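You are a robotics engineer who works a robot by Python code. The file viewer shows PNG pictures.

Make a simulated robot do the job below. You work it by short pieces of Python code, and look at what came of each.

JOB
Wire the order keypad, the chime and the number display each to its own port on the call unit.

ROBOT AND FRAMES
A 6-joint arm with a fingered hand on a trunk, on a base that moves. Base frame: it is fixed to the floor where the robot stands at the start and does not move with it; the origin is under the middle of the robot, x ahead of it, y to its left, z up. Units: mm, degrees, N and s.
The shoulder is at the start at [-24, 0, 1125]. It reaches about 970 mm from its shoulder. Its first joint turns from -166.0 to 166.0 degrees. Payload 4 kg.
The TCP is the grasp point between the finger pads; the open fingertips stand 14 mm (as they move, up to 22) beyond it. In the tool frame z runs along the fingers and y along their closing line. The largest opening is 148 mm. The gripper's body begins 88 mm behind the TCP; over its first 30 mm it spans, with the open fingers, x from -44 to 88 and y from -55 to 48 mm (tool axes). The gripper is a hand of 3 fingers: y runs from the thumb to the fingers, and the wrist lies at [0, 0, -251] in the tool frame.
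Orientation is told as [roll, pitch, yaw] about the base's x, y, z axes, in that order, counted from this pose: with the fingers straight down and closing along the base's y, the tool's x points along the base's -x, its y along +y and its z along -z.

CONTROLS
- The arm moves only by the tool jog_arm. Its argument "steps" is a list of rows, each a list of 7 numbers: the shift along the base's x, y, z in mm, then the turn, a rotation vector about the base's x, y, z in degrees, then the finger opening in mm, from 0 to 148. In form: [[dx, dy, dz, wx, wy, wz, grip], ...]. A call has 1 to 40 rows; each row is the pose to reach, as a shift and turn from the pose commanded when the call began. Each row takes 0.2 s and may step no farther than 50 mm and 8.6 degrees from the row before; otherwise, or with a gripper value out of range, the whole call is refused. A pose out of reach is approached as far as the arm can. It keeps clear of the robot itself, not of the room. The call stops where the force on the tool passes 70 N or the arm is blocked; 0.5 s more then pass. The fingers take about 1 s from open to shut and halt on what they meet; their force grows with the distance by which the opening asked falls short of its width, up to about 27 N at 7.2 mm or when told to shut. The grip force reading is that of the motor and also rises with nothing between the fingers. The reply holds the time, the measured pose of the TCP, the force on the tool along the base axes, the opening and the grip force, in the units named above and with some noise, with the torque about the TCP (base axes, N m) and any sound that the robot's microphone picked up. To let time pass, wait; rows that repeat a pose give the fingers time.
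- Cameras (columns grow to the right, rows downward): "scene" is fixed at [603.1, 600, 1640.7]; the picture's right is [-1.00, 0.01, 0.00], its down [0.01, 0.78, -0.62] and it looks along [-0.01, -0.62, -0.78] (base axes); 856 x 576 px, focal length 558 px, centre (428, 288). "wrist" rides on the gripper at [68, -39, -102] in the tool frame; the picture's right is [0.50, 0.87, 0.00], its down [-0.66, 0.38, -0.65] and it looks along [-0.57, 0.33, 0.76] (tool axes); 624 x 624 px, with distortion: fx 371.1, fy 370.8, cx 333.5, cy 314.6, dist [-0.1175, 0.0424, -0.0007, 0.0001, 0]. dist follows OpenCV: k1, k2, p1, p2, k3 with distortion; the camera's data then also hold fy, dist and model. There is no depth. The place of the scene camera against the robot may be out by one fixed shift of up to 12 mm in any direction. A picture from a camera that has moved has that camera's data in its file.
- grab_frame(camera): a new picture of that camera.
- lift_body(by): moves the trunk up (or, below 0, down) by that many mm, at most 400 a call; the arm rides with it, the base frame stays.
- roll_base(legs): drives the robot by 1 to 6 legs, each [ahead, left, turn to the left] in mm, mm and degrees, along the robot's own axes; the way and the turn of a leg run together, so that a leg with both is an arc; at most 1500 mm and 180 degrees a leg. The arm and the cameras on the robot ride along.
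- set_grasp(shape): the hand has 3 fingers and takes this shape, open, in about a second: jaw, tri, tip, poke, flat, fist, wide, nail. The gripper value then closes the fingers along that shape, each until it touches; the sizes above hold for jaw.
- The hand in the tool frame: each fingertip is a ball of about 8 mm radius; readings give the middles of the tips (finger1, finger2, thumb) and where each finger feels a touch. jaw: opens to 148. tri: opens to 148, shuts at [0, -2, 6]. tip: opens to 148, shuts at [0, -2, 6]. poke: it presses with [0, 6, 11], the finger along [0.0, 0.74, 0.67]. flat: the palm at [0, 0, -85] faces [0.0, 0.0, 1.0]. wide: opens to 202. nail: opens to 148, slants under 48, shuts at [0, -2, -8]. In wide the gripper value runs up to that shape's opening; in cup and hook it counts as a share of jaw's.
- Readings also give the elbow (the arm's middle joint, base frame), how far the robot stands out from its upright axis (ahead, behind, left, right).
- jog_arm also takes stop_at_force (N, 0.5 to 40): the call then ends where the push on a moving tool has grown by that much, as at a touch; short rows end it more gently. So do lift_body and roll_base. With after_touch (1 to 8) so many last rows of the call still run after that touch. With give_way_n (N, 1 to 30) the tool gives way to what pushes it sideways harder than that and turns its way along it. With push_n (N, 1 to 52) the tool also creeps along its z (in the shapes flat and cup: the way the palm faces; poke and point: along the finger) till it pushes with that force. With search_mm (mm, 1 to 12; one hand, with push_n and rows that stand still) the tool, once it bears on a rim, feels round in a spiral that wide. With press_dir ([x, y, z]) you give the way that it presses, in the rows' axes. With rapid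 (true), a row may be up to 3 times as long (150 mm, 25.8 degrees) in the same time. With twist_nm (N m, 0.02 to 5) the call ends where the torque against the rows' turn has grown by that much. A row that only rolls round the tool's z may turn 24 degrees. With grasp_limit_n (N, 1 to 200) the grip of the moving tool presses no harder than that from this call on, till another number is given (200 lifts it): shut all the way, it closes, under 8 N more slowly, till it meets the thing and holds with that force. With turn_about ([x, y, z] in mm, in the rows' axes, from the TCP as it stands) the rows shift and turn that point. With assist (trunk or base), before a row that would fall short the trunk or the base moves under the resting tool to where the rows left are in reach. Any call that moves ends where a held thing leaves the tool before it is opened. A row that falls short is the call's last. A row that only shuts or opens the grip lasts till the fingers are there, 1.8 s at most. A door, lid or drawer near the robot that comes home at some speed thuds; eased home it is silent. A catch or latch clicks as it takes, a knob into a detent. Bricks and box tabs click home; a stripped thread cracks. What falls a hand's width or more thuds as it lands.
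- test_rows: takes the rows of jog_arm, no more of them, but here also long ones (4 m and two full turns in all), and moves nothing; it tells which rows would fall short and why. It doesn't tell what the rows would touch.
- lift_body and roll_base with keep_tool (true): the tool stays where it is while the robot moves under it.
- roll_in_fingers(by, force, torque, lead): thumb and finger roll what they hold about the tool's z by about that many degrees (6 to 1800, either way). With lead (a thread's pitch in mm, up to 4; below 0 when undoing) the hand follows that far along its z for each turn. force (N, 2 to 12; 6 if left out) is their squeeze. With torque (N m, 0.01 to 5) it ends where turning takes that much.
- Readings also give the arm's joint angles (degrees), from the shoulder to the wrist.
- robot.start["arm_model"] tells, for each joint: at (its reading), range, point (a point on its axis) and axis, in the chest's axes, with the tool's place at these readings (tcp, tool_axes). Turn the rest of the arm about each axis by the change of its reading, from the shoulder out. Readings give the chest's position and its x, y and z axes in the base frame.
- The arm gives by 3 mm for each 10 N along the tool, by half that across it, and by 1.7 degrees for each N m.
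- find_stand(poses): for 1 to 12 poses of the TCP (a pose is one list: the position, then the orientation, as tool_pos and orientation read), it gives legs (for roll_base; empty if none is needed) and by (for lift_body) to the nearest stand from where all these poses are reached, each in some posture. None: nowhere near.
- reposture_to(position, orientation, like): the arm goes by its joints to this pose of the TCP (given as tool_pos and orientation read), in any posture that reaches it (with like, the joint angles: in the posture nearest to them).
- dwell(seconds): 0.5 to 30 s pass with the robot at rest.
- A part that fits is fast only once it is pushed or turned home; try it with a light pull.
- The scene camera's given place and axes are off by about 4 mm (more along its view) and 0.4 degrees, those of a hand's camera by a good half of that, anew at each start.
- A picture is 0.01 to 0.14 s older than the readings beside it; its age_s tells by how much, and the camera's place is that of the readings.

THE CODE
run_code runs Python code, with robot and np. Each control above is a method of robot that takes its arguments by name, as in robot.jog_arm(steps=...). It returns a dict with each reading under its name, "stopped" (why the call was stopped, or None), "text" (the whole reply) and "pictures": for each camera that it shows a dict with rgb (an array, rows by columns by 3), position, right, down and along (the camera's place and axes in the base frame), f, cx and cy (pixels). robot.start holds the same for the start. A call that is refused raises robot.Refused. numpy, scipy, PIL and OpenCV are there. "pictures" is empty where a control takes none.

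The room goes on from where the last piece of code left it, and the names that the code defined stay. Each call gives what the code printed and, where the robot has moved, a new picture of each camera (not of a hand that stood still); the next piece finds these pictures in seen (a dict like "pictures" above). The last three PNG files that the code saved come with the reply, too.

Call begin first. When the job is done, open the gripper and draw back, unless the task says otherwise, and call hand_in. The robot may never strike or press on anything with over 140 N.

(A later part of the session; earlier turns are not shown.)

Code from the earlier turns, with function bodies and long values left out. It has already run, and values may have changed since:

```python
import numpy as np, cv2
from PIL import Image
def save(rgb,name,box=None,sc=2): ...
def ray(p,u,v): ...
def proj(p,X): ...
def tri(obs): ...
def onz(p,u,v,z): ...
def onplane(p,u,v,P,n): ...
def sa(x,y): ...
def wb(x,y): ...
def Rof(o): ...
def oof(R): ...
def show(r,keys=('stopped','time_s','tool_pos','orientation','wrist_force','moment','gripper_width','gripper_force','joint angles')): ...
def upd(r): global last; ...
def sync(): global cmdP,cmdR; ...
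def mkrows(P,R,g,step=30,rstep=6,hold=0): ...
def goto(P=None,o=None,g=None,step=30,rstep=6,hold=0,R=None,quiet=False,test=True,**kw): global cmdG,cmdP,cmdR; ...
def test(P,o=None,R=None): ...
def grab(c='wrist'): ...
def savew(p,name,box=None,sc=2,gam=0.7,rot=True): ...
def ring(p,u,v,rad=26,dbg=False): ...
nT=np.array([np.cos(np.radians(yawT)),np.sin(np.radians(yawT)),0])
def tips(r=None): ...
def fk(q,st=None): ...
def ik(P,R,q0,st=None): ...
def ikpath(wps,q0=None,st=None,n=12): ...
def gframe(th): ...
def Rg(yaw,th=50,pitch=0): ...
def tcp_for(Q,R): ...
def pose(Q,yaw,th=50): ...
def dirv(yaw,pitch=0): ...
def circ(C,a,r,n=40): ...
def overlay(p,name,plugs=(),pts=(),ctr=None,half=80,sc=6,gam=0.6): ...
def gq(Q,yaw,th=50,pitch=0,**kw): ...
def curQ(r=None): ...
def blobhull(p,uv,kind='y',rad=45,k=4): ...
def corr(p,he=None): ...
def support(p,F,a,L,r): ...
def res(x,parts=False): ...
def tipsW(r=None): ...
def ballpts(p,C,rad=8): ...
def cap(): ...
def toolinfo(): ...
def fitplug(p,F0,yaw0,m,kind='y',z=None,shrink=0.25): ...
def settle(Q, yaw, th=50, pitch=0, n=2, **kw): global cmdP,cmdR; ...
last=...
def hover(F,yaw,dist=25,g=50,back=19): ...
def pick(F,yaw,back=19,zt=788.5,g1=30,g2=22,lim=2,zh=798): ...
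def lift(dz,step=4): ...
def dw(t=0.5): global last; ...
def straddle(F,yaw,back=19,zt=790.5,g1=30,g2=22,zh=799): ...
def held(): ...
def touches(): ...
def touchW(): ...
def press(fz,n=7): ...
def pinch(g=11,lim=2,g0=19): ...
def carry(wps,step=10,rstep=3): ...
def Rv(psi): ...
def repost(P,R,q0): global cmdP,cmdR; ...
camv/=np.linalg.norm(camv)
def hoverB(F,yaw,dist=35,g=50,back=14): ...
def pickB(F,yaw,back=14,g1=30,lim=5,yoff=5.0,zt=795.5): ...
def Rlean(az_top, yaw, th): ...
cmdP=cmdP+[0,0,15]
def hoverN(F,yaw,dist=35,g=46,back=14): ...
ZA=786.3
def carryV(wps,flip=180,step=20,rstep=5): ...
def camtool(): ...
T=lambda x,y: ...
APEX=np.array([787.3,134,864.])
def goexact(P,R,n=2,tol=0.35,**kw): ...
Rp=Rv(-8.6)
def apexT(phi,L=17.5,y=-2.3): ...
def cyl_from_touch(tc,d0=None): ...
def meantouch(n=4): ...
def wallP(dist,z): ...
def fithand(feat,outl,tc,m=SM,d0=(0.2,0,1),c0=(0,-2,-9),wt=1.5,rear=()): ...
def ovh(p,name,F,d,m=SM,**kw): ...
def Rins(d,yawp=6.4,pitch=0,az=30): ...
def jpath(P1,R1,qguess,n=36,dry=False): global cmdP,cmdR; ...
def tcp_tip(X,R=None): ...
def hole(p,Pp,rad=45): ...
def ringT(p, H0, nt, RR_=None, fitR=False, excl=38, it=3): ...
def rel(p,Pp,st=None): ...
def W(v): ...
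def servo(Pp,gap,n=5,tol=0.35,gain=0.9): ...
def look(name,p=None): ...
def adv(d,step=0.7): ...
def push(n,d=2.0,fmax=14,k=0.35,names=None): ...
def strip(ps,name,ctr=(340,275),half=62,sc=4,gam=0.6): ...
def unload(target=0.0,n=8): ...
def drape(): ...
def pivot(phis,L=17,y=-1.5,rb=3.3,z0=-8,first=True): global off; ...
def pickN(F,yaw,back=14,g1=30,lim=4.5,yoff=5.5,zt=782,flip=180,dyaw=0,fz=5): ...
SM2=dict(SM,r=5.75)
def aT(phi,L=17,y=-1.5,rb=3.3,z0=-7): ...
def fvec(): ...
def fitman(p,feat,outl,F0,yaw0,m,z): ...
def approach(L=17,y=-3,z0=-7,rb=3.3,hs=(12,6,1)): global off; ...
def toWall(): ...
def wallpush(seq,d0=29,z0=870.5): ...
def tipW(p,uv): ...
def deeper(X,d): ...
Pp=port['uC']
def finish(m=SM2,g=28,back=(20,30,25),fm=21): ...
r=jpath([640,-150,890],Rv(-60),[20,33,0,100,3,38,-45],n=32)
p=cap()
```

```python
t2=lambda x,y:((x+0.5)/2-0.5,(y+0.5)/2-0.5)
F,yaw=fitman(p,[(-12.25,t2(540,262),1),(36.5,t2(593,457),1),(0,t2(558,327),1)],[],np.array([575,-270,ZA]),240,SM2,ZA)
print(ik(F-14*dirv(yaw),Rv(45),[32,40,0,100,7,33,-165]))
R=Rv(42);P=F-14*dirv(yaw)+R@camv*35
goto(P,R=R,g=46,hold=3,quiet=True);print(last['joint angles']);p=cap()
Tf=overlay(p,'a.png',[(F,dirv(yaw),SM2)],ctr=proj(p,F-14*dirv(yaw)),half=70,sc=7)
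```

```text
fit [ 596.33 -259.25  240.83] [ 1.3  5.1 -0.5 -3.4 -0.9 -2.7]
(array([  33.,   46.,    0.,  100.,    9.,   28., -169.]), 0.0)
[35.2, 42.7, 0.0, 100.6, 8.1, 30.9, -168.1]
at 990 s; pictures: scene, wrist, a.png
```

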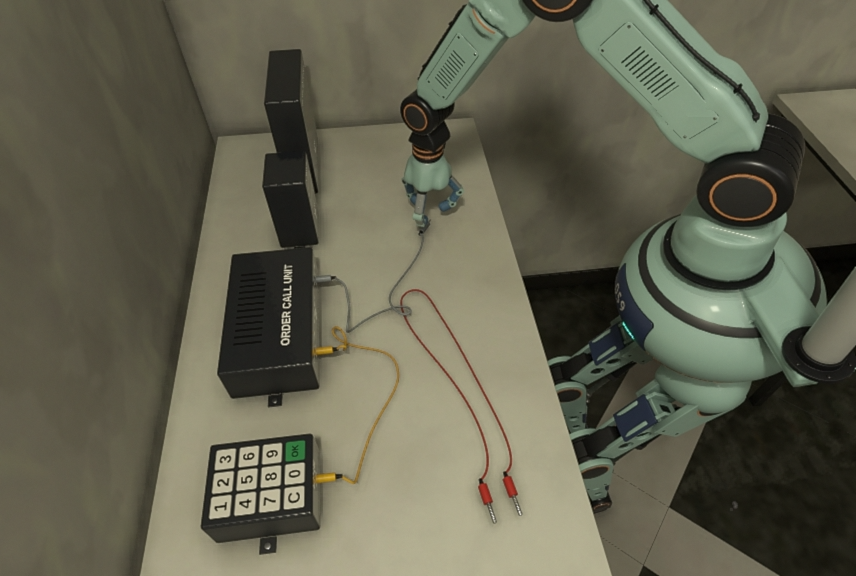

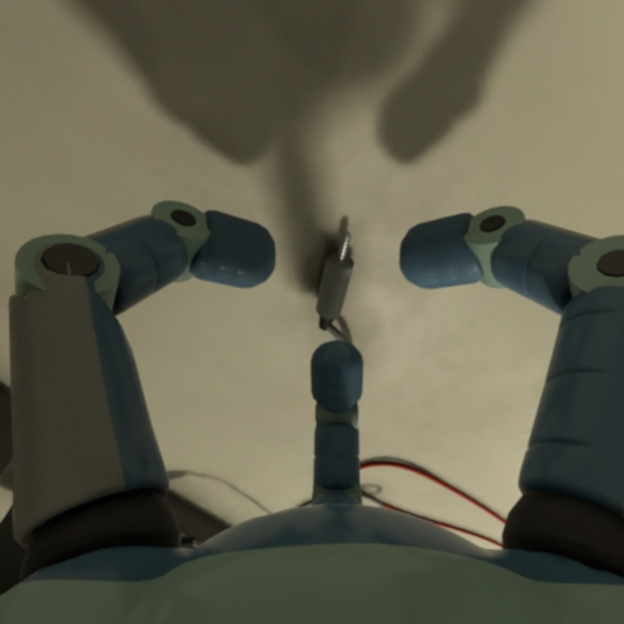

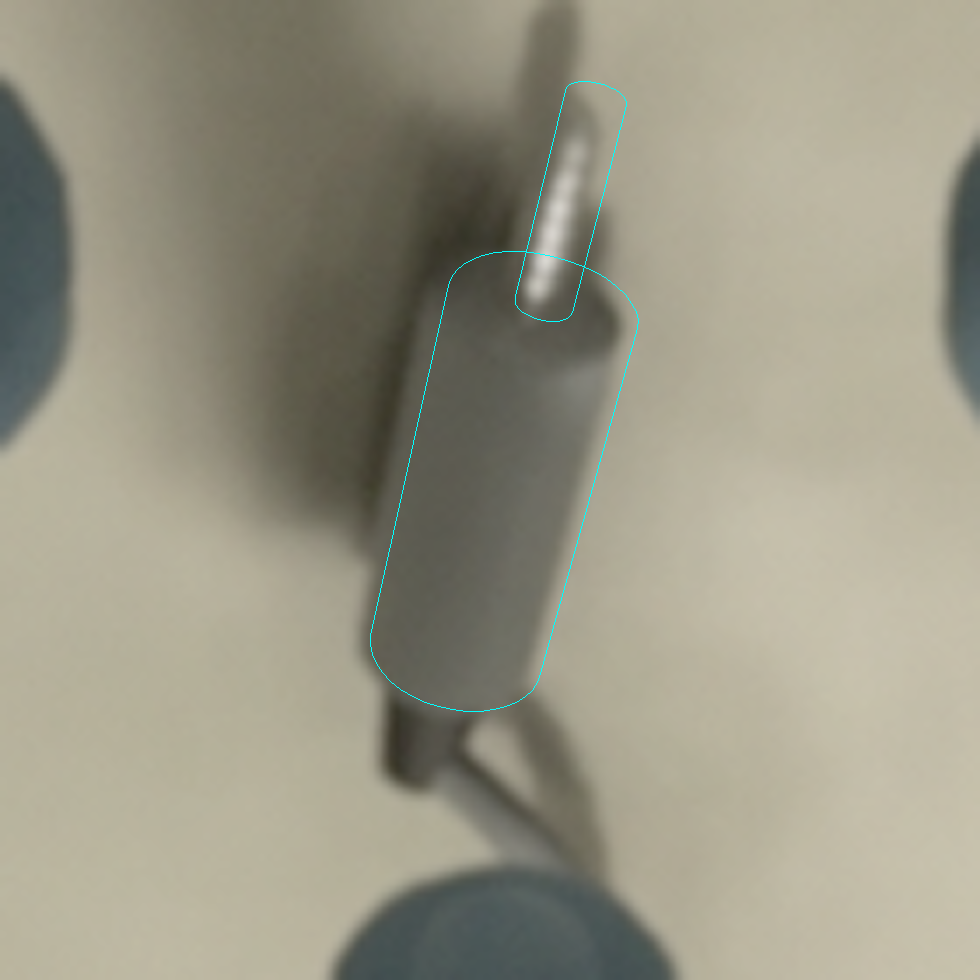

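```python
F,yaw=fitman(p,[(-12.25,Tf(573,128),1),(36.5,Tf(412,772),0.7)],[Tf(430,290),Tf(620,330),Tf(366,640),Tf(528,680),Tf(440,708),Tf(520,258)],F,yaw,SM2,ZA)
for dy in [4,6]:
    R=Rv(yaw-180+dy);P=F-14*dirv(yaw)+R[:,1]*5.5;P[2]=782
    print(dy,ik(P,R,[33,46,0,100,9,28,168]),[tuple((R.T@(onz(p,*Tf(*uv),z_)-P))[:2].round(1)) for uv,z_ in [((445,770),786),((500,820),785.5),((550,860),785)]])
```

```text
fit [ 597.33 -259.19  241.3 ] [-0.4  0.2  0.9 -1.6  0.4 -0.3 -0.9 -0.1 -0.8 -0. ]
4 (array([ 33.,  46.,   0., 101.,   9.,  27., 170.]), 0.0) [(np.float64(-23.8), np.float64(-5.3)), (np.float64(-28.6), np.float64(-0.9)), (np.float64(-32.6), np.float64(3.2))]
6 (array([ 33.,  46.,   0., 101.,   9.,  27., 168.]), 0.0) [(np.float64(-23.8), np.float64(-6.1)), (np.float64(-28.7), np.float64(-1.9)), (np.float64(-32.9), np.float64(2.0))]
at 990 s; pictures: none, as the robot has not moved
```

```python
p0=pickN(F,yaw,back=14,g1=33,lim=4.5,yoff=5.5,dyaw=-16);print(last['joint angles'])
p1=cap()
goto(cmdP+[0,0,12],step=3,hold=2,quiet=True);print(tips(),touches())
print(meantouch(2))
strip([p0,p1,cap()],'a.png',ctr=(335,290),half=100,sc=3)
```

```text
err [ 2.75  0.26 -0.8 ]
[601.1, -242.5, 785.5] w 32.1 F 0.1 r [24.3 24.1 24. ] z [-8.  -7.8 -7.9] [-0.25, -0.1, -0.05]
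[601.0, -243.5, 783.6] w 33.0 F 0.1 r [24.3 24.1 24. ] z [-8.  -7.8 -7.9] [-0.17, 1.05, 3.5] [None, None, None]
[601.0, -243.1, 780.3] w 15.6 F 4.3 r [11.2 14.5 16. ] z [ -9.4 -10.3  -7.8] [0.14, 0.06, 1.78] [[7.8, 0.1, -9.1], None, [0.9, -10.0, -7.5]]
[600.9, -241.2, 780.6] w 15.7 F 4.9 r [10.8 15.1 16. ] z [-10.  -11.1  -8.7] [-0.32, 0.69, 7.21] [[7.6, 0.0, -9.5], [-8.9, 0.1, -3.4], [1.2, -10.2, -8.0]]
[32.3, 46.3, 0.0, 100.7, 8.7, 27.0, -169.5]
w 14.9 F 4.5 r [10.8 13.1 16.1] z [-10.  -10.   -7.5] [[8.5, 1.3, -9.4], [-8.8, 0.8, -2.9], [1.1, -9.3, -7.7]]
[[  8.1    1.25  -9.3 ]
 [ -9.35   1.    -3.5 ]
 [  1.15 -10.15  -7.95]]
at 1008 s; pictures: scene, wrist, a.png
```

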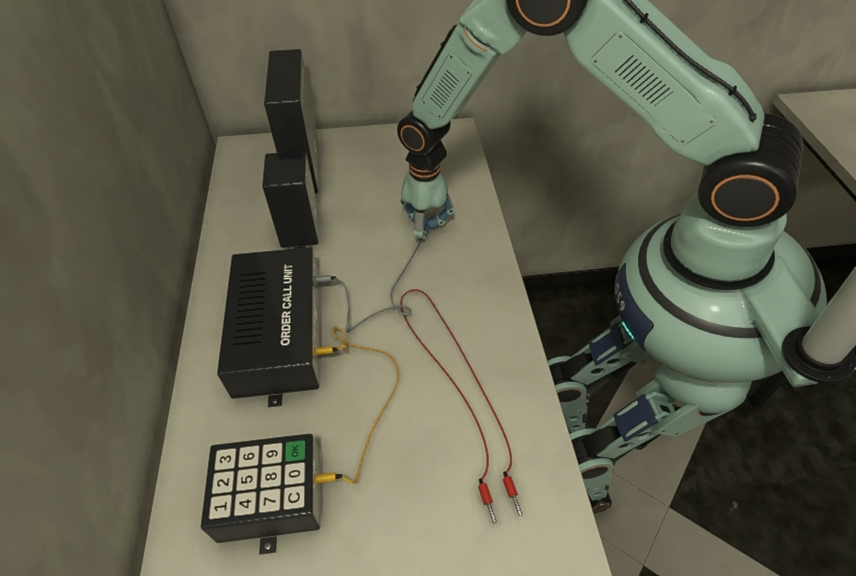

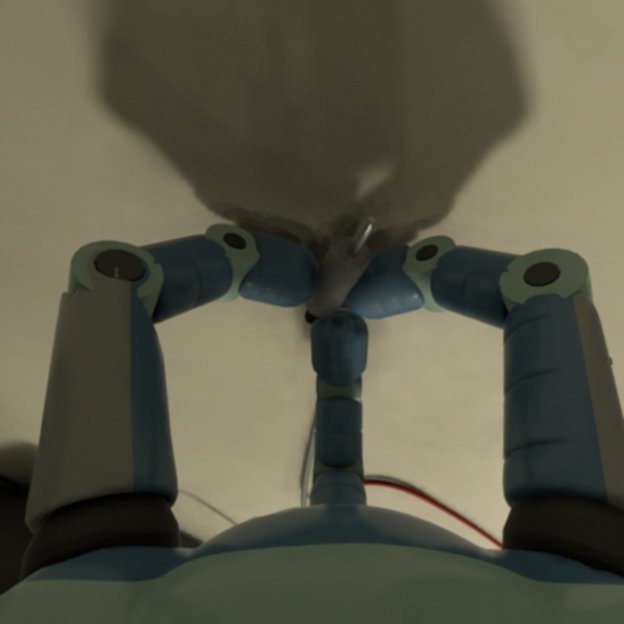

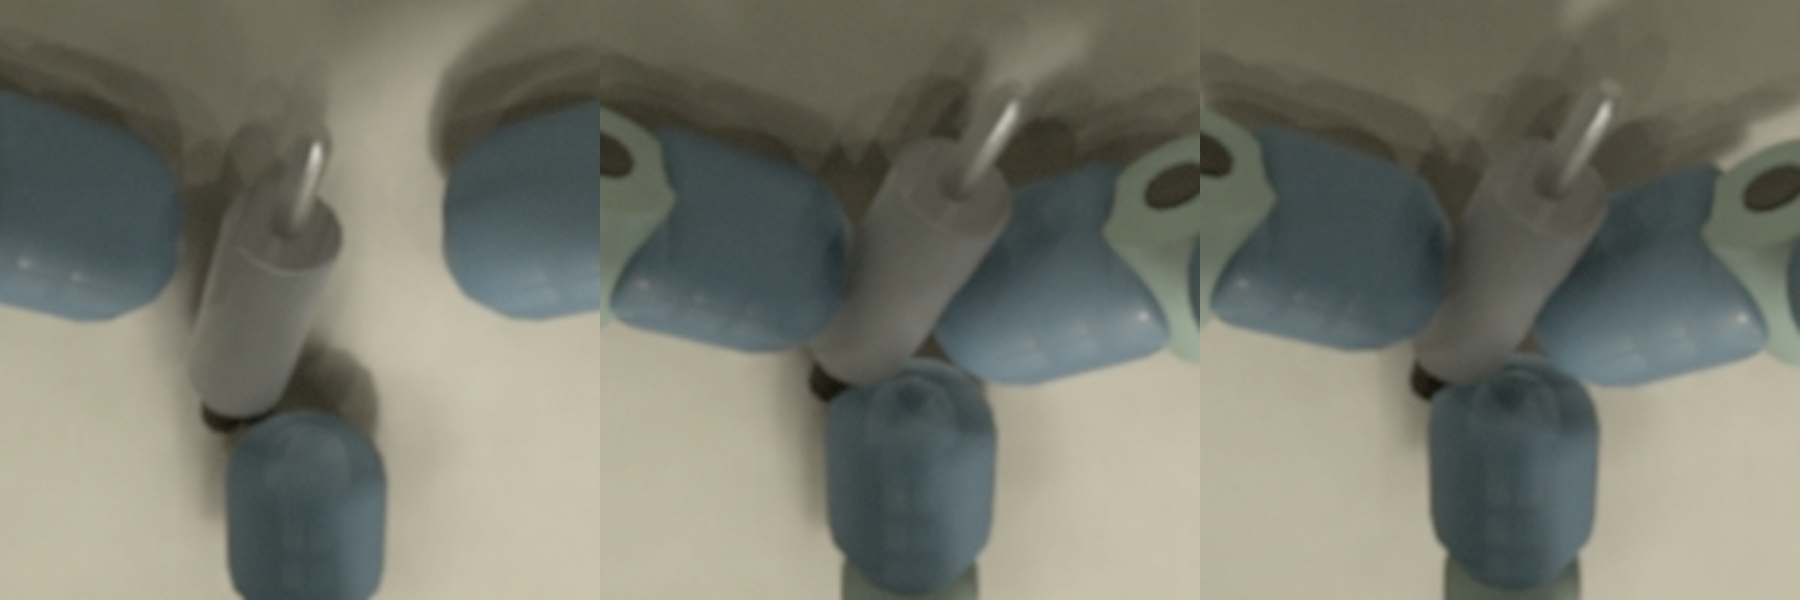

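```python
ok=carryV([([640,-270,797],195),([705,-290,797],165),([625,-265,795],160)],step=9,rstep=4)
Pn=np.array(last['tool_pos'])
goto([Pn[0],Pn[1],786],step=3,hold=3,quiet=True,stop_at_force=3);dw();press(1.5,n=6);print(last['tool_pos'],last['mean force'],touches())
goto(g=30,hold=4,quiet=True);goto(cmdP+[0,0,15],step=5,g=36,hold=1,quiet=True)
F0=np.array([Pn[0],Pn[1],ZA])+14*dirv(160)-Rv(160-180)[:,1]*4.5
p=hoverN(F0,160);Tf=overlay(p,'a.png',[(F0,dirv(160),SM2)],ctr=proj(p,F0-14*dirv(160)),half=70,sc=7)
```

```text
[638.2, -269.9, 796.5] w 14.9 F 4.4 r [10.8 13.1 16.1] z [-10.  -10.   -7.5] [33.1, 48.4, 0.0, 90.7, 6.7, 34.9, -137.7] None [0.2, 0.0, 0.0]
[703.0, -289.9, 796.9] w 14.9 F 4.7 r [10.8 14.  16.1] z [-10.  -10.3  -7.5] [32.2, 56.1, 0.0, 72.2, 5.4, 45.8, -105.1] None [-0.3, 0.3, -0.3]
[623.8, -264.5, 794.3] w 14.9 F 3.4 r [10.8 12.6 16.1] z [-10.  -10.   -7.5] [33.3, 47.1, 0.0, 94.4, 7.3, 32.5, -103.3] None [-0.8, 0.8, 1.0]
[622.9, -264.6, 779.6] [0.18, 0.14, 1.76] [[8.7, 0.9, -8.6], [-7.4, 1.4, -2.2], [0.6, -10.8, -8.1]]
at 1025 s; pictures: scene, wrist, a.png
```

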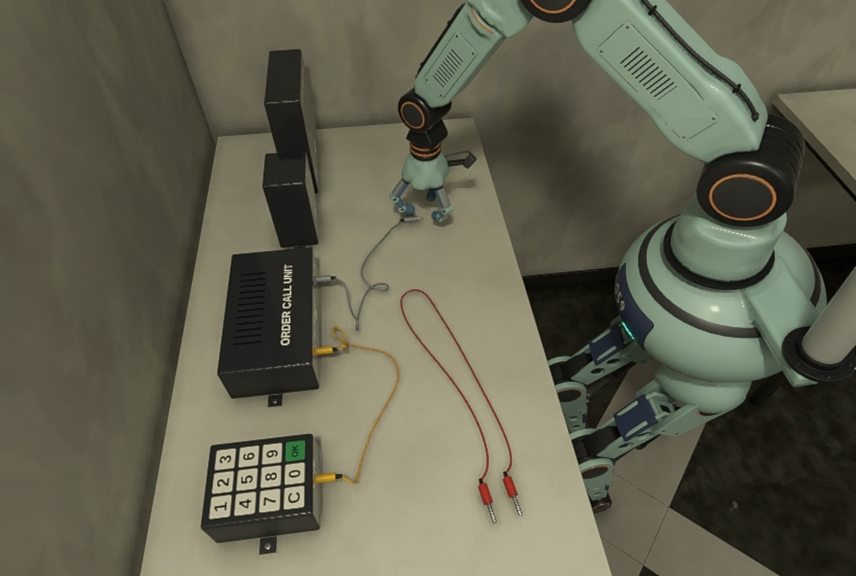

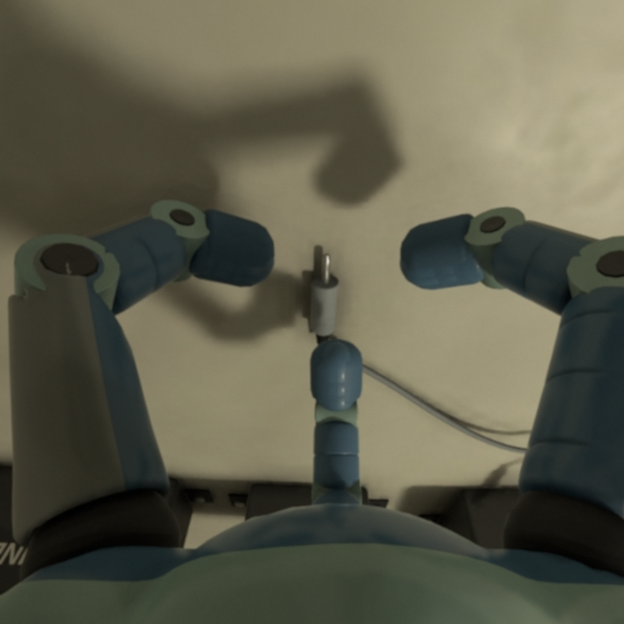

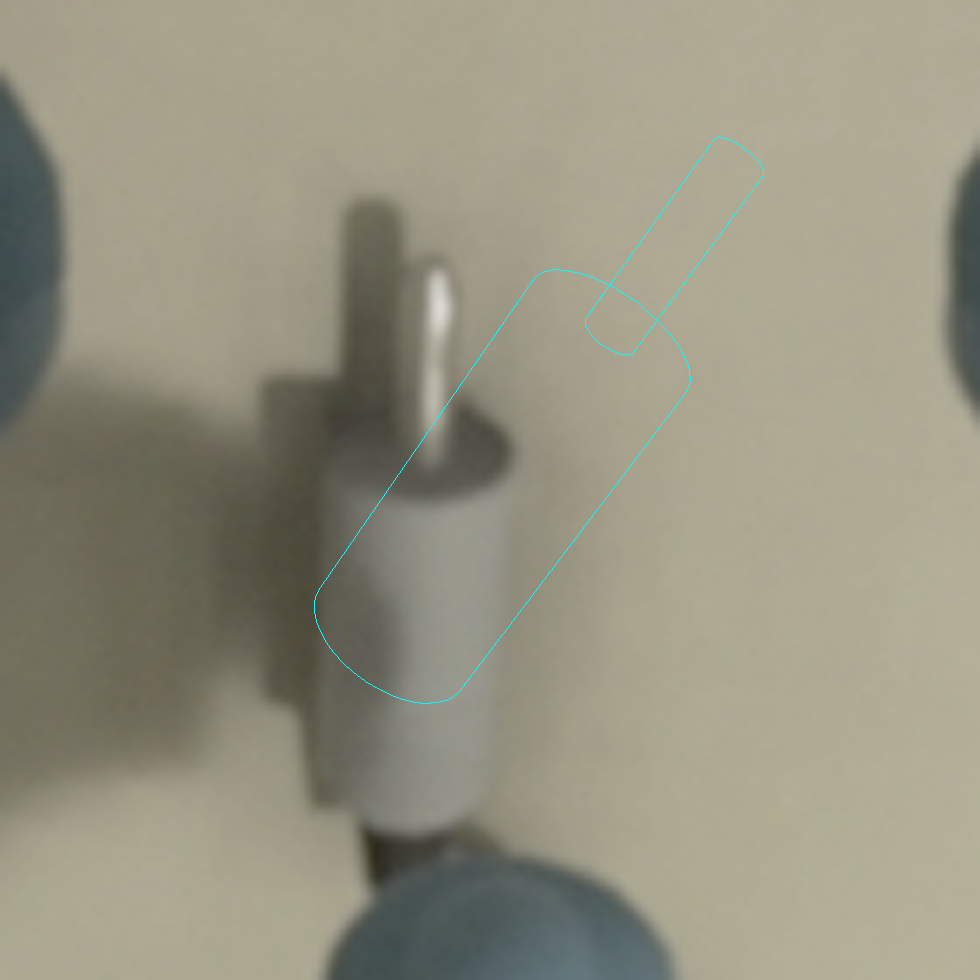

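```python
F,yaw=fitman(p,[(-12.25,Tf(434,282),1),(0,Tf(425,455),1)],[Tf(333,450),Tf(515,455),Tf(335,760),Tf(490,770),Tf(410,835)],F0,190,SM2,ZA)
p=hoverN(F,yaw);print(last['joint angles']);Tf=overlay(p,'a.png',[(F,dirv(yaw),SM2)],ctr=proj(p,F-14*dirv(yaw)),half=70,sc=7)
```

```text
fit [ 619.76 -273.5   187.26] [-0.2  0.5  0.  -0.3  0.  -0.3 -0.9 -0.8  0.2]
[35.6, 45.1, 0.0, 94.6, 7.2, 34.6, -132.5]
at 1026 s; pictures: scene, wrist, a.png
```

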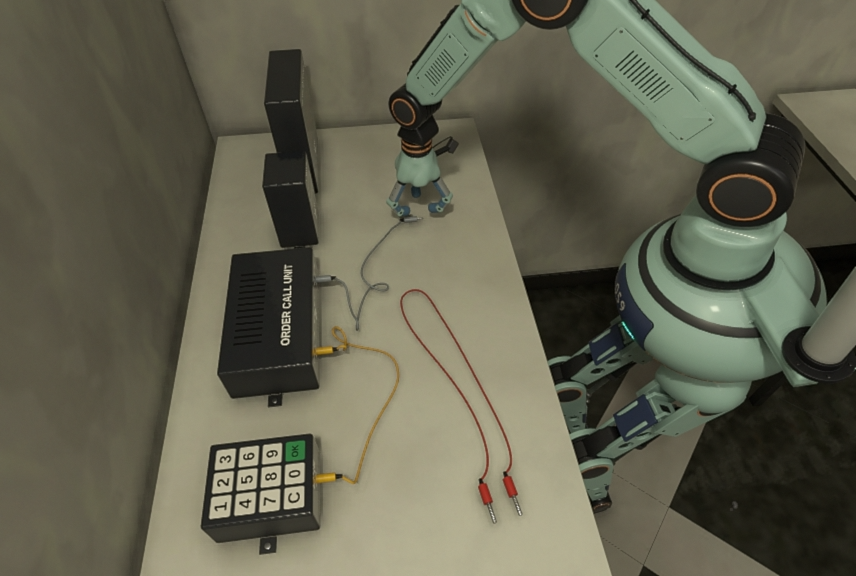

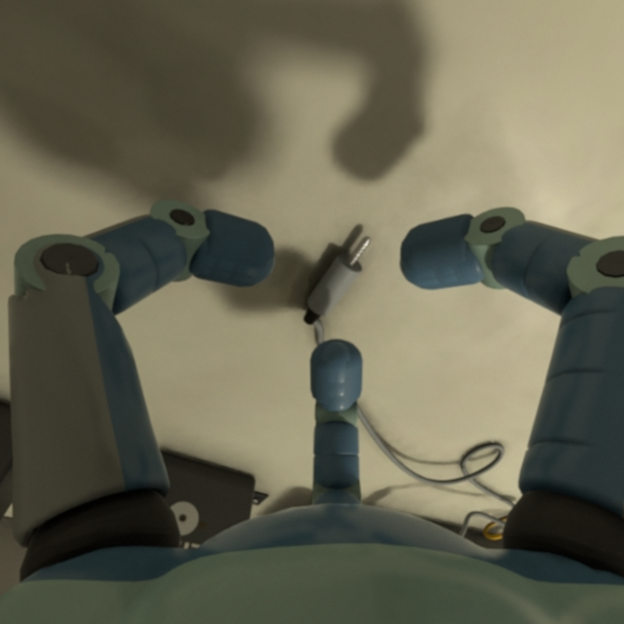

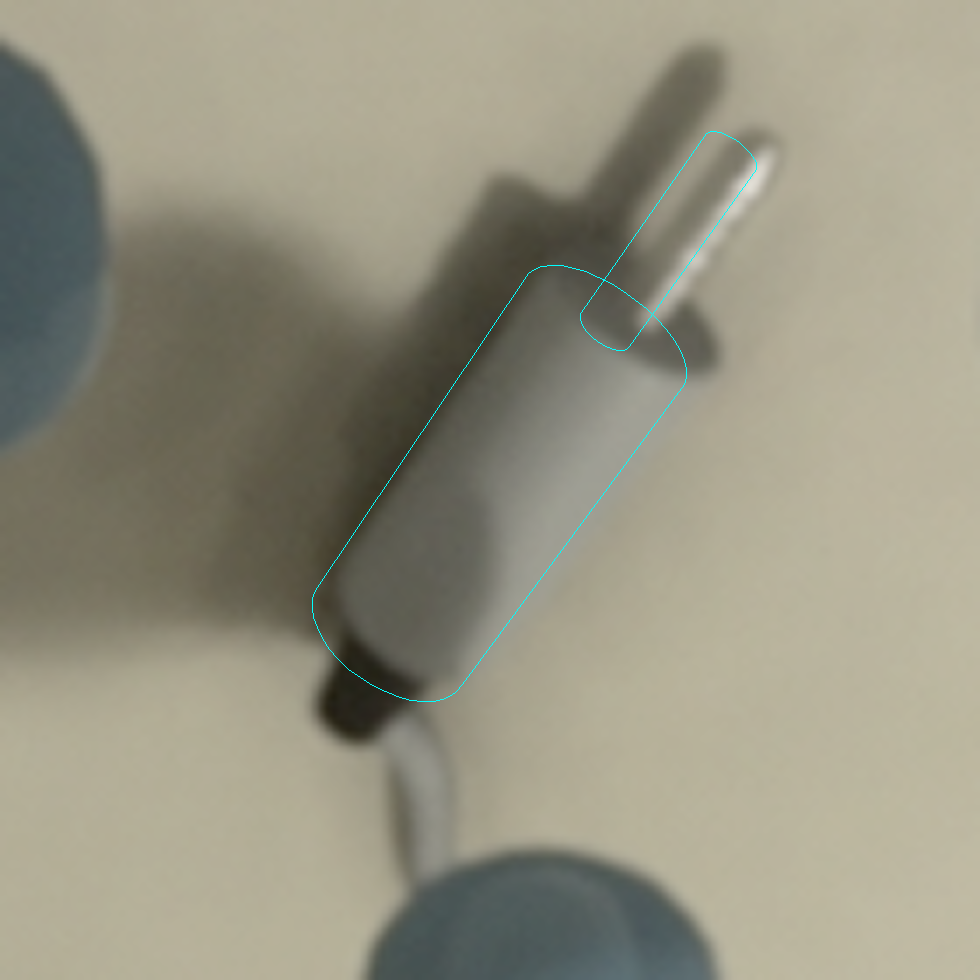

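```python
F,yaw=fitman(p,[(-12.25,Tf(755,160),1),(0,Tf(638,316),0.7)],[Tf(560,265),Tf(720,355),Tf(338,590),Tf(470,670),Tf(410,680)],F,yaw,SM2,ZA)
R=Rv(yaw-180);P=F-13.3*dirv(yaw)+R[:,1]*5.5;P[2]=782
print([(R.T@(onz(p,*Tf(*uv),z_)-P))[:2].round(1) for uv,z_ in [((400,740),785.5),((422,800),784),((430,870),783)]])
p0=pickN(F,yaw,back=13.3,g1=28,lim=4.5,yoff=5.3);print(last['joint angles'])
p1=cap()
goto(cmdP+[0,0,12],step=3,hold=2,quiet=True);print(tips(),touches())
print(meantouch(2))
strip([p0,p1,cap()],'a.png',ctr=(335,290),half=100,sc=3)
```

```text
fit [ 617.64 -272.5   185.39] [ 0.3  0.2  0.2 -0.2 -0.4  0.2 -0.8 -0.9  0.6]
[array([-24.5,  -0.2]), array([-29.9,   4.6]), array([-36.5,   9.1])]
err [ 1.68 -0.98 -0.4 ]
[630.6, -267.0, 785.6] w 27.5 F 0.0 r [22.1 21.4 21.1] z [-8.  -8.6 -7.8] [0.12, 0.26, 0.27]
[631.0, -267.2, 780.3] w 28.1 F 0.0 r [22.1 21.4 21.1] z [-8.  -8.6 -7.8] [-0.25, 0.47, 4.74] [array([ 614.7, -258.7,  780.4]), array([ 646.1, -256.5,  780.4]), array([ 633.4, -289.4,  779.7])]
[631.6, -266.7, 778.3] w 17.7 F 4.7 r [15.  14.8 16. ] z [-10.3 -10.3  -9.1] [-0.15, -0.88, 3.79] [[12.0, 0.9, -9.3], [-12.0, 1.1, -9.0], [0.2, -12.8, -4.6]]
[631.5, -266.6, 777.8] w 18.6 F 4.5 r [13.5 13.7 15.5] z [-10.  -10.4 -10.1] [1.14, -1.99, 8.94] [[10.0, 3.2, -7.2], [-11.0, 3.2, -7.2], [-0.2, -13.6, -5.7]]
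[33.1, 49.9, 0.0, 92.0, 7.0, 31.9, -128.5]
w 17.0 F 4.7 r [13.5 13.7 16. ] z [-10.  -10.4  -9.4] [[11.4, 1.2, -7.7], [-11.0, 1.1, -9.4], [0.1, -9.6, -8.2]]
[[ 11.15   1.25  -7.8 ]
 [-10.95   1.25  -9.1 ]
 [  0.55 -10.2   -8.1 ]]
at 1045 s; pictures: scene, wrist, a.png
```

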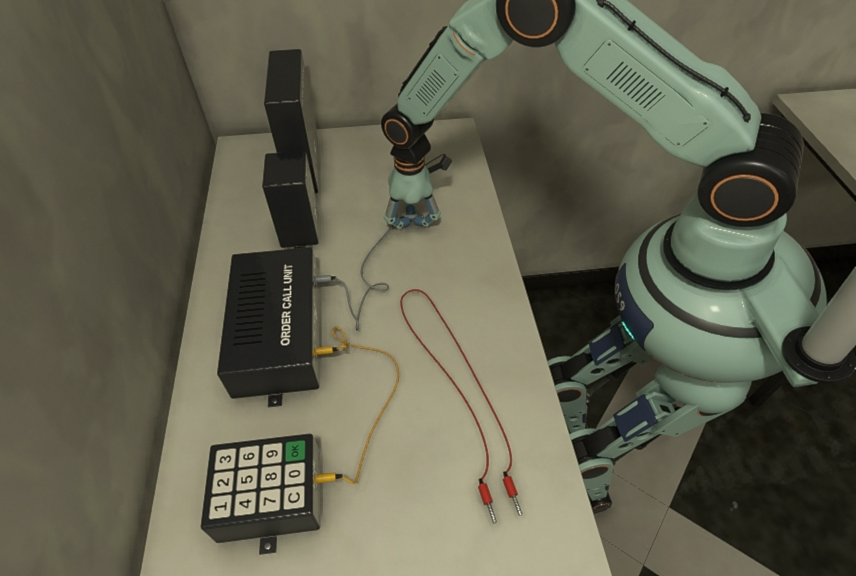

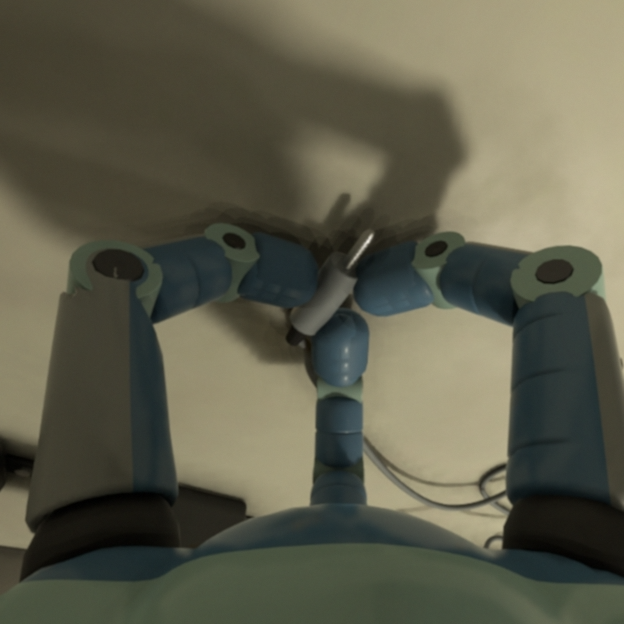

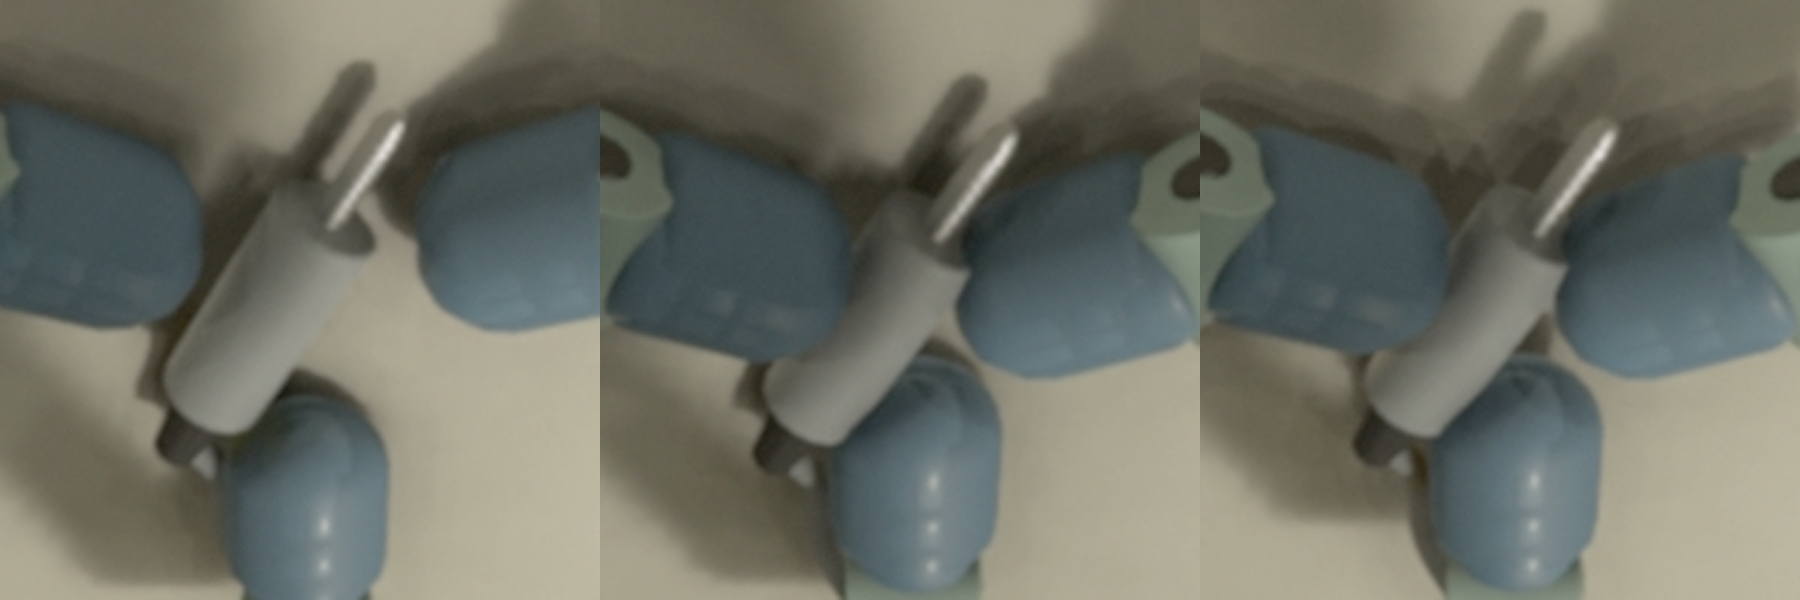

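```python
ok=carryV([([640,-240,830],180),([680,-100,870],171.4),([705,40,885],171.4),([725,190,888],171.4),([758,158,888],171.4)],step=14,rstep=4)
print(touches());p=cap();overlay(p,'a.png',pts=[APEX],ctr=(335,310),half=120,sc=4)
```

```text
[637.6, -240.3, 829.6] w 17.0 F 4.2 r [13.5 13.7 16. ] z [-10.  -10.4  -9.4] [30.8, 42.9, 0.0, 95.0, 6.5, 35.8, -120.3] None [-0.5, -0.7, -0.2]
[677.6, -99.3, 869.6] w 17.0 F 4.6 r [13.5 13.7 16. ] z [-10.  -10.4  -9.4] [15.4, 37.4, 0.0, 96.1, 3.2, 39.4, -93.3] None [-0.7, -0.4, 0.0]
[705.2, 39.9, 886.2] w 16.9 F 4.5 r [13.5 12.6 16. ] z [-10.  -10.4  -9.4] [0.6, 38.0, 0.0, 90.7, 0.1, 43.9, -76.3] None [-0.4, 1.4, -0.4]
[722.9, 190.7, 888.0] w 16.9 F 4.4 r [13.5 14.2 16. ] z [-10.   -9.9  -9.4] [-13.5, 44.8, 0.0, 76.5, -2.2, 51.6, -60.8] None [-0.5, 0.4, 0.0]
[756.2, 159.0, 887.8] w 16.9 F 5.0 r [13.5 14.2 16. ] z [-10.   -9.9  -9.4] [-9.7, 47.9, 0.0, 69.8, -1.4, 55.0, -65.2] None [0.5, 0.2, -0.2]
[[11.4, 1.2, -8.7], [-9.5, 1.3, -3.6], [-0.5, -10.8, -7.2]]
at 1055 s; pictures: scene, wrist, a.png
```

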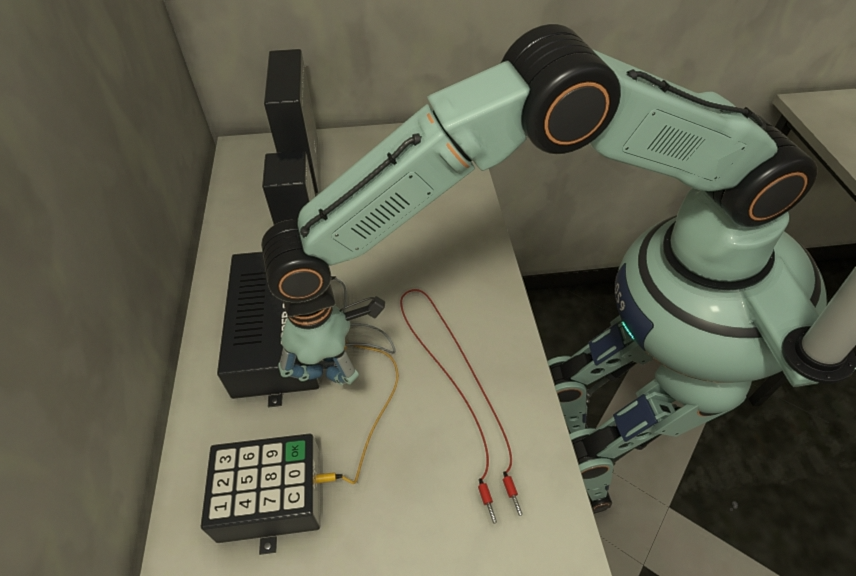

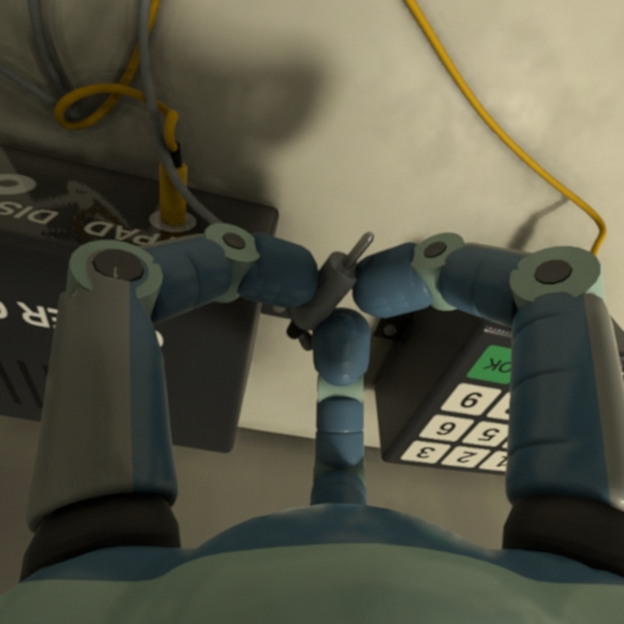

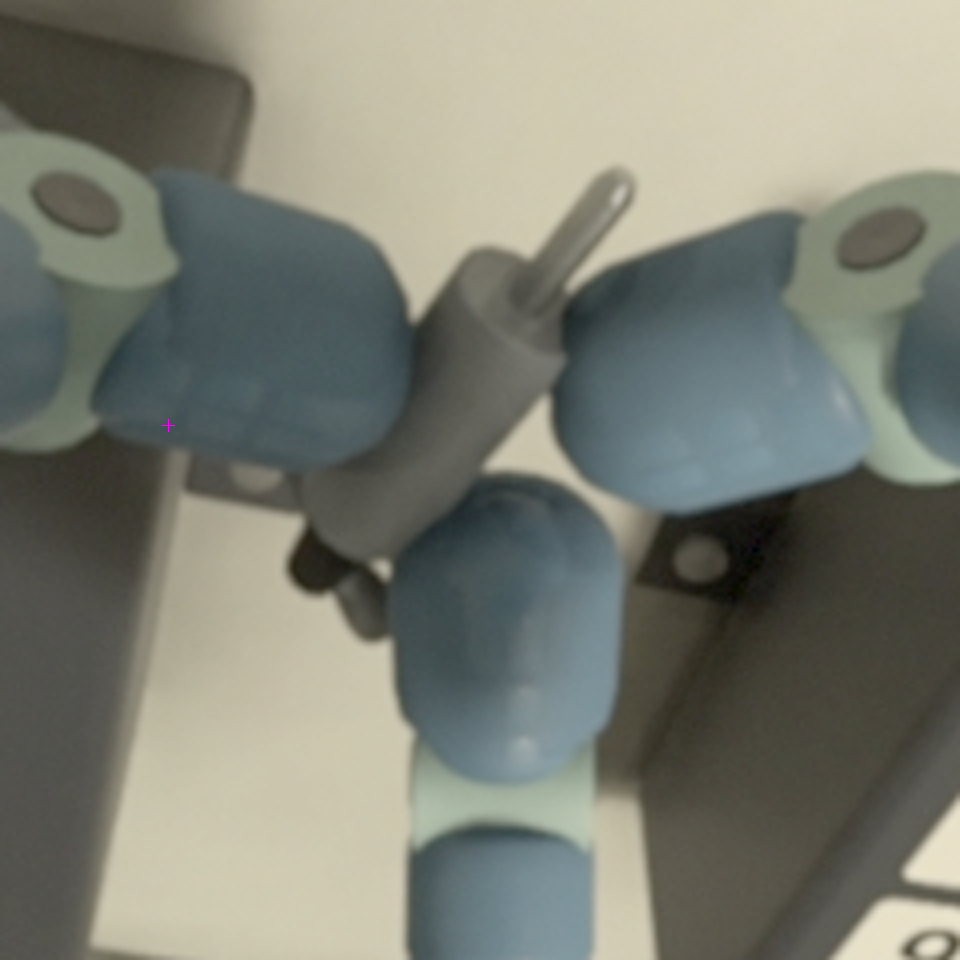

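```python
Pa=APEX-Rp@aT(0,L=17.5,y=-3,z0=-7)
goexact(Pa+[-4,14,9],Rp,step=5);off=cmdP-np.array(last['tool_pos']);ps=[cap()]
for dv in [[-2,7,8],[0,1,7],[0,0,3]]:
    goto(Pa+off+dv,step=1.5,hold=3,quiet=True);print(dv,last['tool_pos'],last['mean force'],tips(),touches());ps.append(cap())
    if np.linalg.norm(last['mean force'])>2.5:break
strip(ps,'a.png',ctr=(325,295),half=85,sc=3)
```

```text
[-2, 7, 8] [768.3, 146.1, 871.9] [-0.13, 0.32, 0.02] w 16.9 F 4.7 r [13.5 14.2 16. ] z [-10.   -9.9  -9.4] [[10.7, 0.8, -8.4], [-8.8, 0.8, -4.1], [-0.4, -11.0, -7.6]]
[0, 1, 7] [770.5, 140.8, 871.5] [-0.02, 0.25, 0.15] w 16.9 F 4.1 r [13.5 14.2 16. ] z [-10.   -9.9  -9.4] [[10.6, 0.4, -9.0], [-9.1, 1.3, -3.4], [0.7, -9.5, -6.4]]
[0, 0, 3] [770.8, 139.1, 866.8] [-0.05, 0.3, -0.27] w 16.9 F 4.6 r [13.5 14.2 16. ] z [-10.   -9.9  -9.4] [[11.0, 1.3, -8.9], [-8.3, 1.6, -4.5], [-0.1, -10.2, -8.6]]
at 1063 s; pictures: scene, wrist, a.png
```

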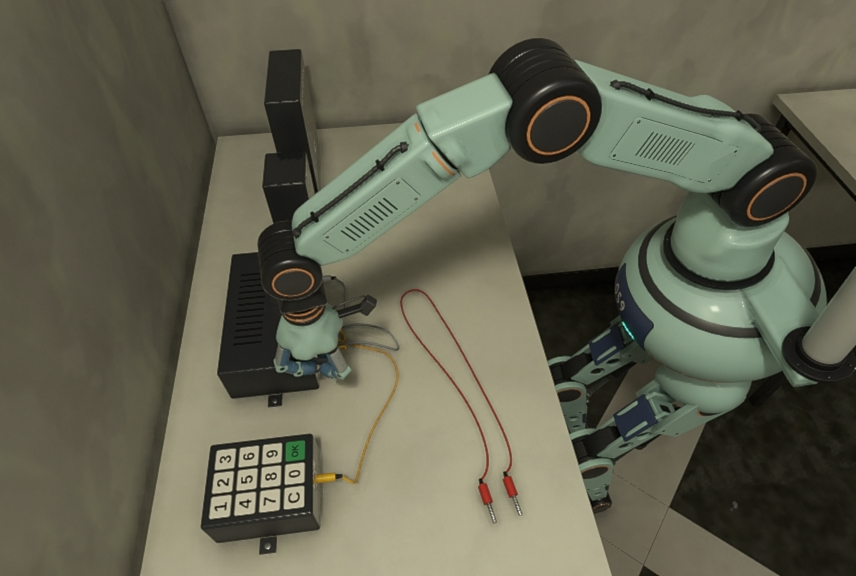

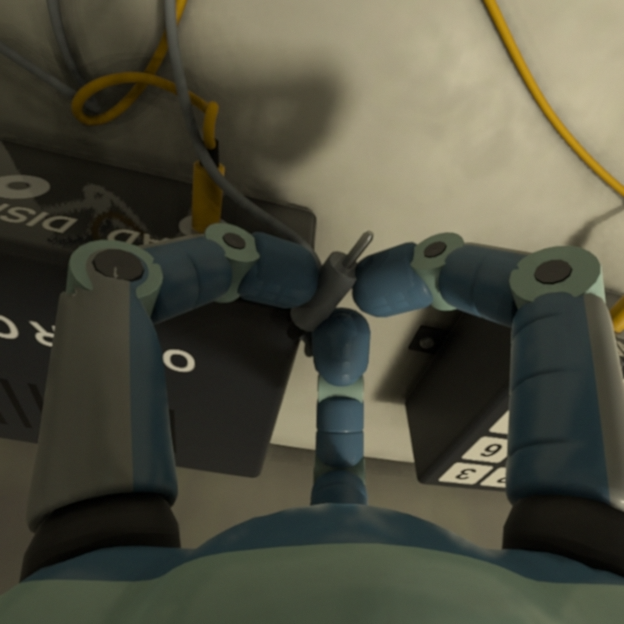

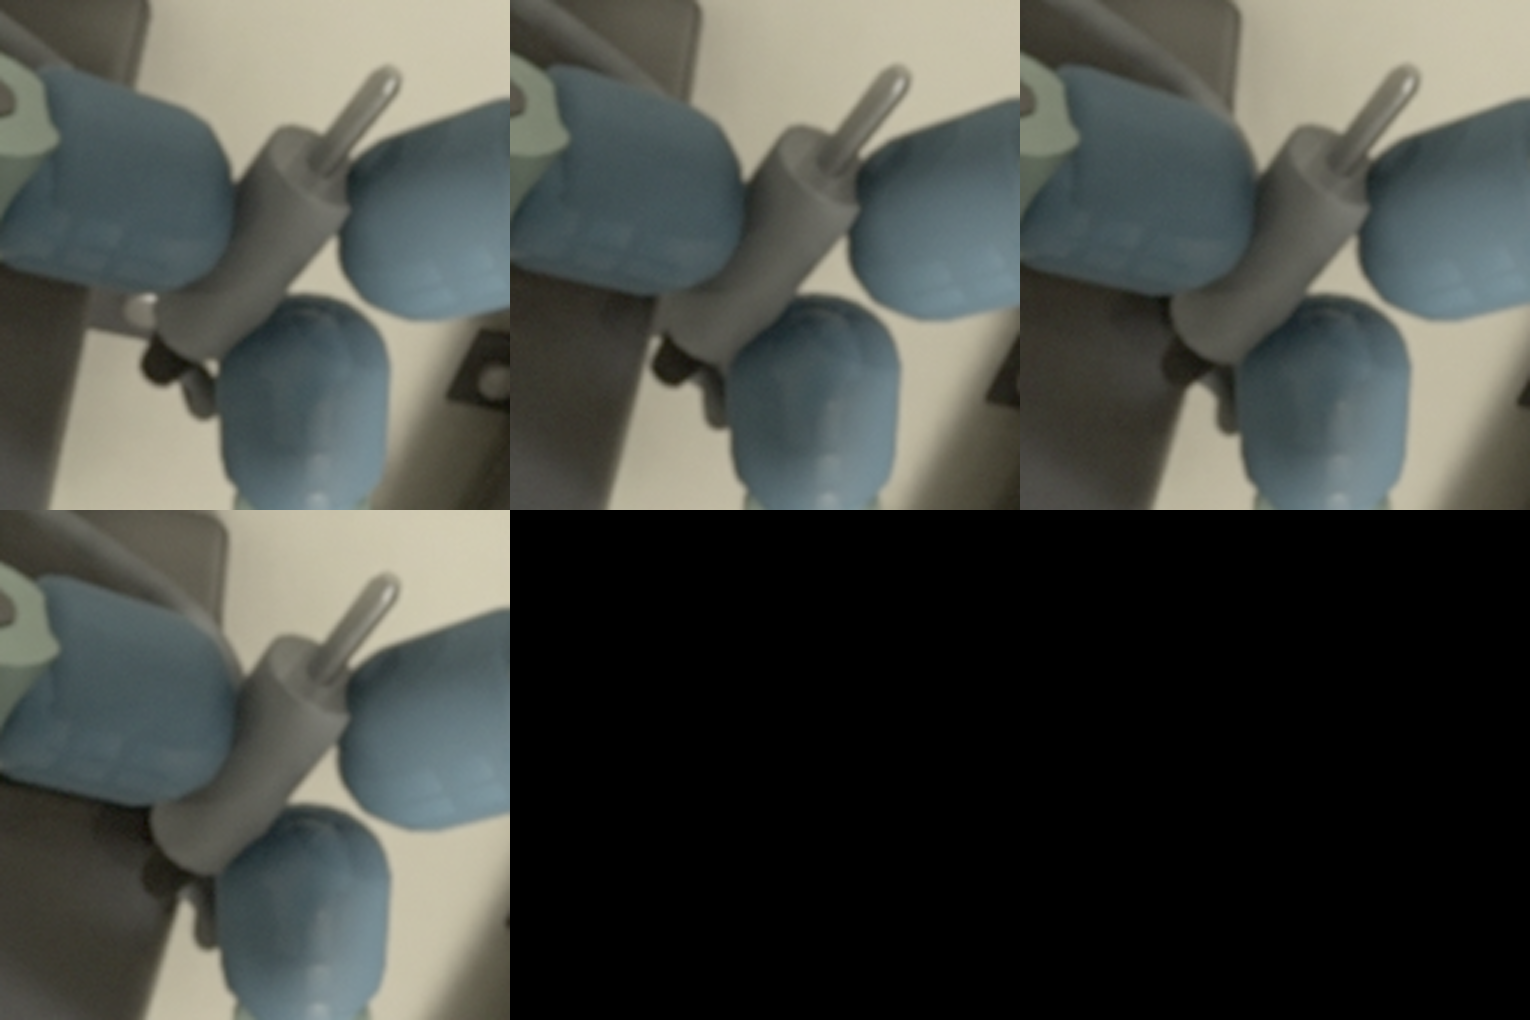

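```python
off=cmdP-np.array(last['tool_pos']);print(off)
ps=pivot([-3,5,12,20,30,40],L=17.5,y=-2.5,z0=-7.5,first=False)
strip(ps,'a.png',ctr=(330,290),half=85,sc=3)
```

```text
[ 1.18 -0.27  0.2 ]
-3 [770.7, 138.4, 861.8] [-0.56, 0.01, 0.52] w 16.9 F 5.1 r [13.5 13.5 16. ] z [-10.  -10.9  -9.4] [[11.0, 0.9, -7.0], [-10.0, 0.9, -5.3], [0.3, -10.7, -7.5]] None
5 [769.8, 139.9, 861.2] [-0.26, 0.18, 1.34] w 16.9 F 4.3 r [13.5 13.2 16. ] z [-10.  -11.1  -9.4] [[8.9, 1.2, -4.1], [-9.5, 0.8, -7.8], [0.5, -9.8, -6.9]] None
12 [768.6, 139.3, 859.1] [-0.19, 0.06, 1.8] w 16.9 F 4.7 r [13.5 12.2 16. ] z [-10.  -10.8  -9.4] [[9.3, 0.4, -3.4], [-10.7, 0.9, -10.2], [-0.2, -9.1, -8.2]] None
20 [768.5, 138.4, 856.0] [-1.21, 0.11, 0.98] w 16.8 F 4.2 r [13.5 12.2 16. ] z [-10.  -10.8  -9.4] [[7.7, 0.7, -2.8], [-9.9, 0.8, -10.3], [0.1, -10.3, -7.9]] None
30 [770.2, 138.9, 855.2] [-0.94, 0.33, 0.49] w 16.8 F 4.9 r [13.5 12.2 16. ] z [-10.  -10.8  -9.4] [[6.9, 0.2, -3.2], [-9.1, 0.9, -11.9], [0.2, -11.5, -7.4]] None
40 [770.6, 139.3, 850.4] [-0.53, -0.66, 0.65] w 16.8 F 4.4 r [13.5 12.2 16. ] z [-10.  -10.8  -9.4] [[8.2, 1.2, -2.5], [-9.3, 1.2, -13.1], [-0.1, -10.9, -8.7]] None
at 1070 s; pictures: scene, wrist, a.png
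```

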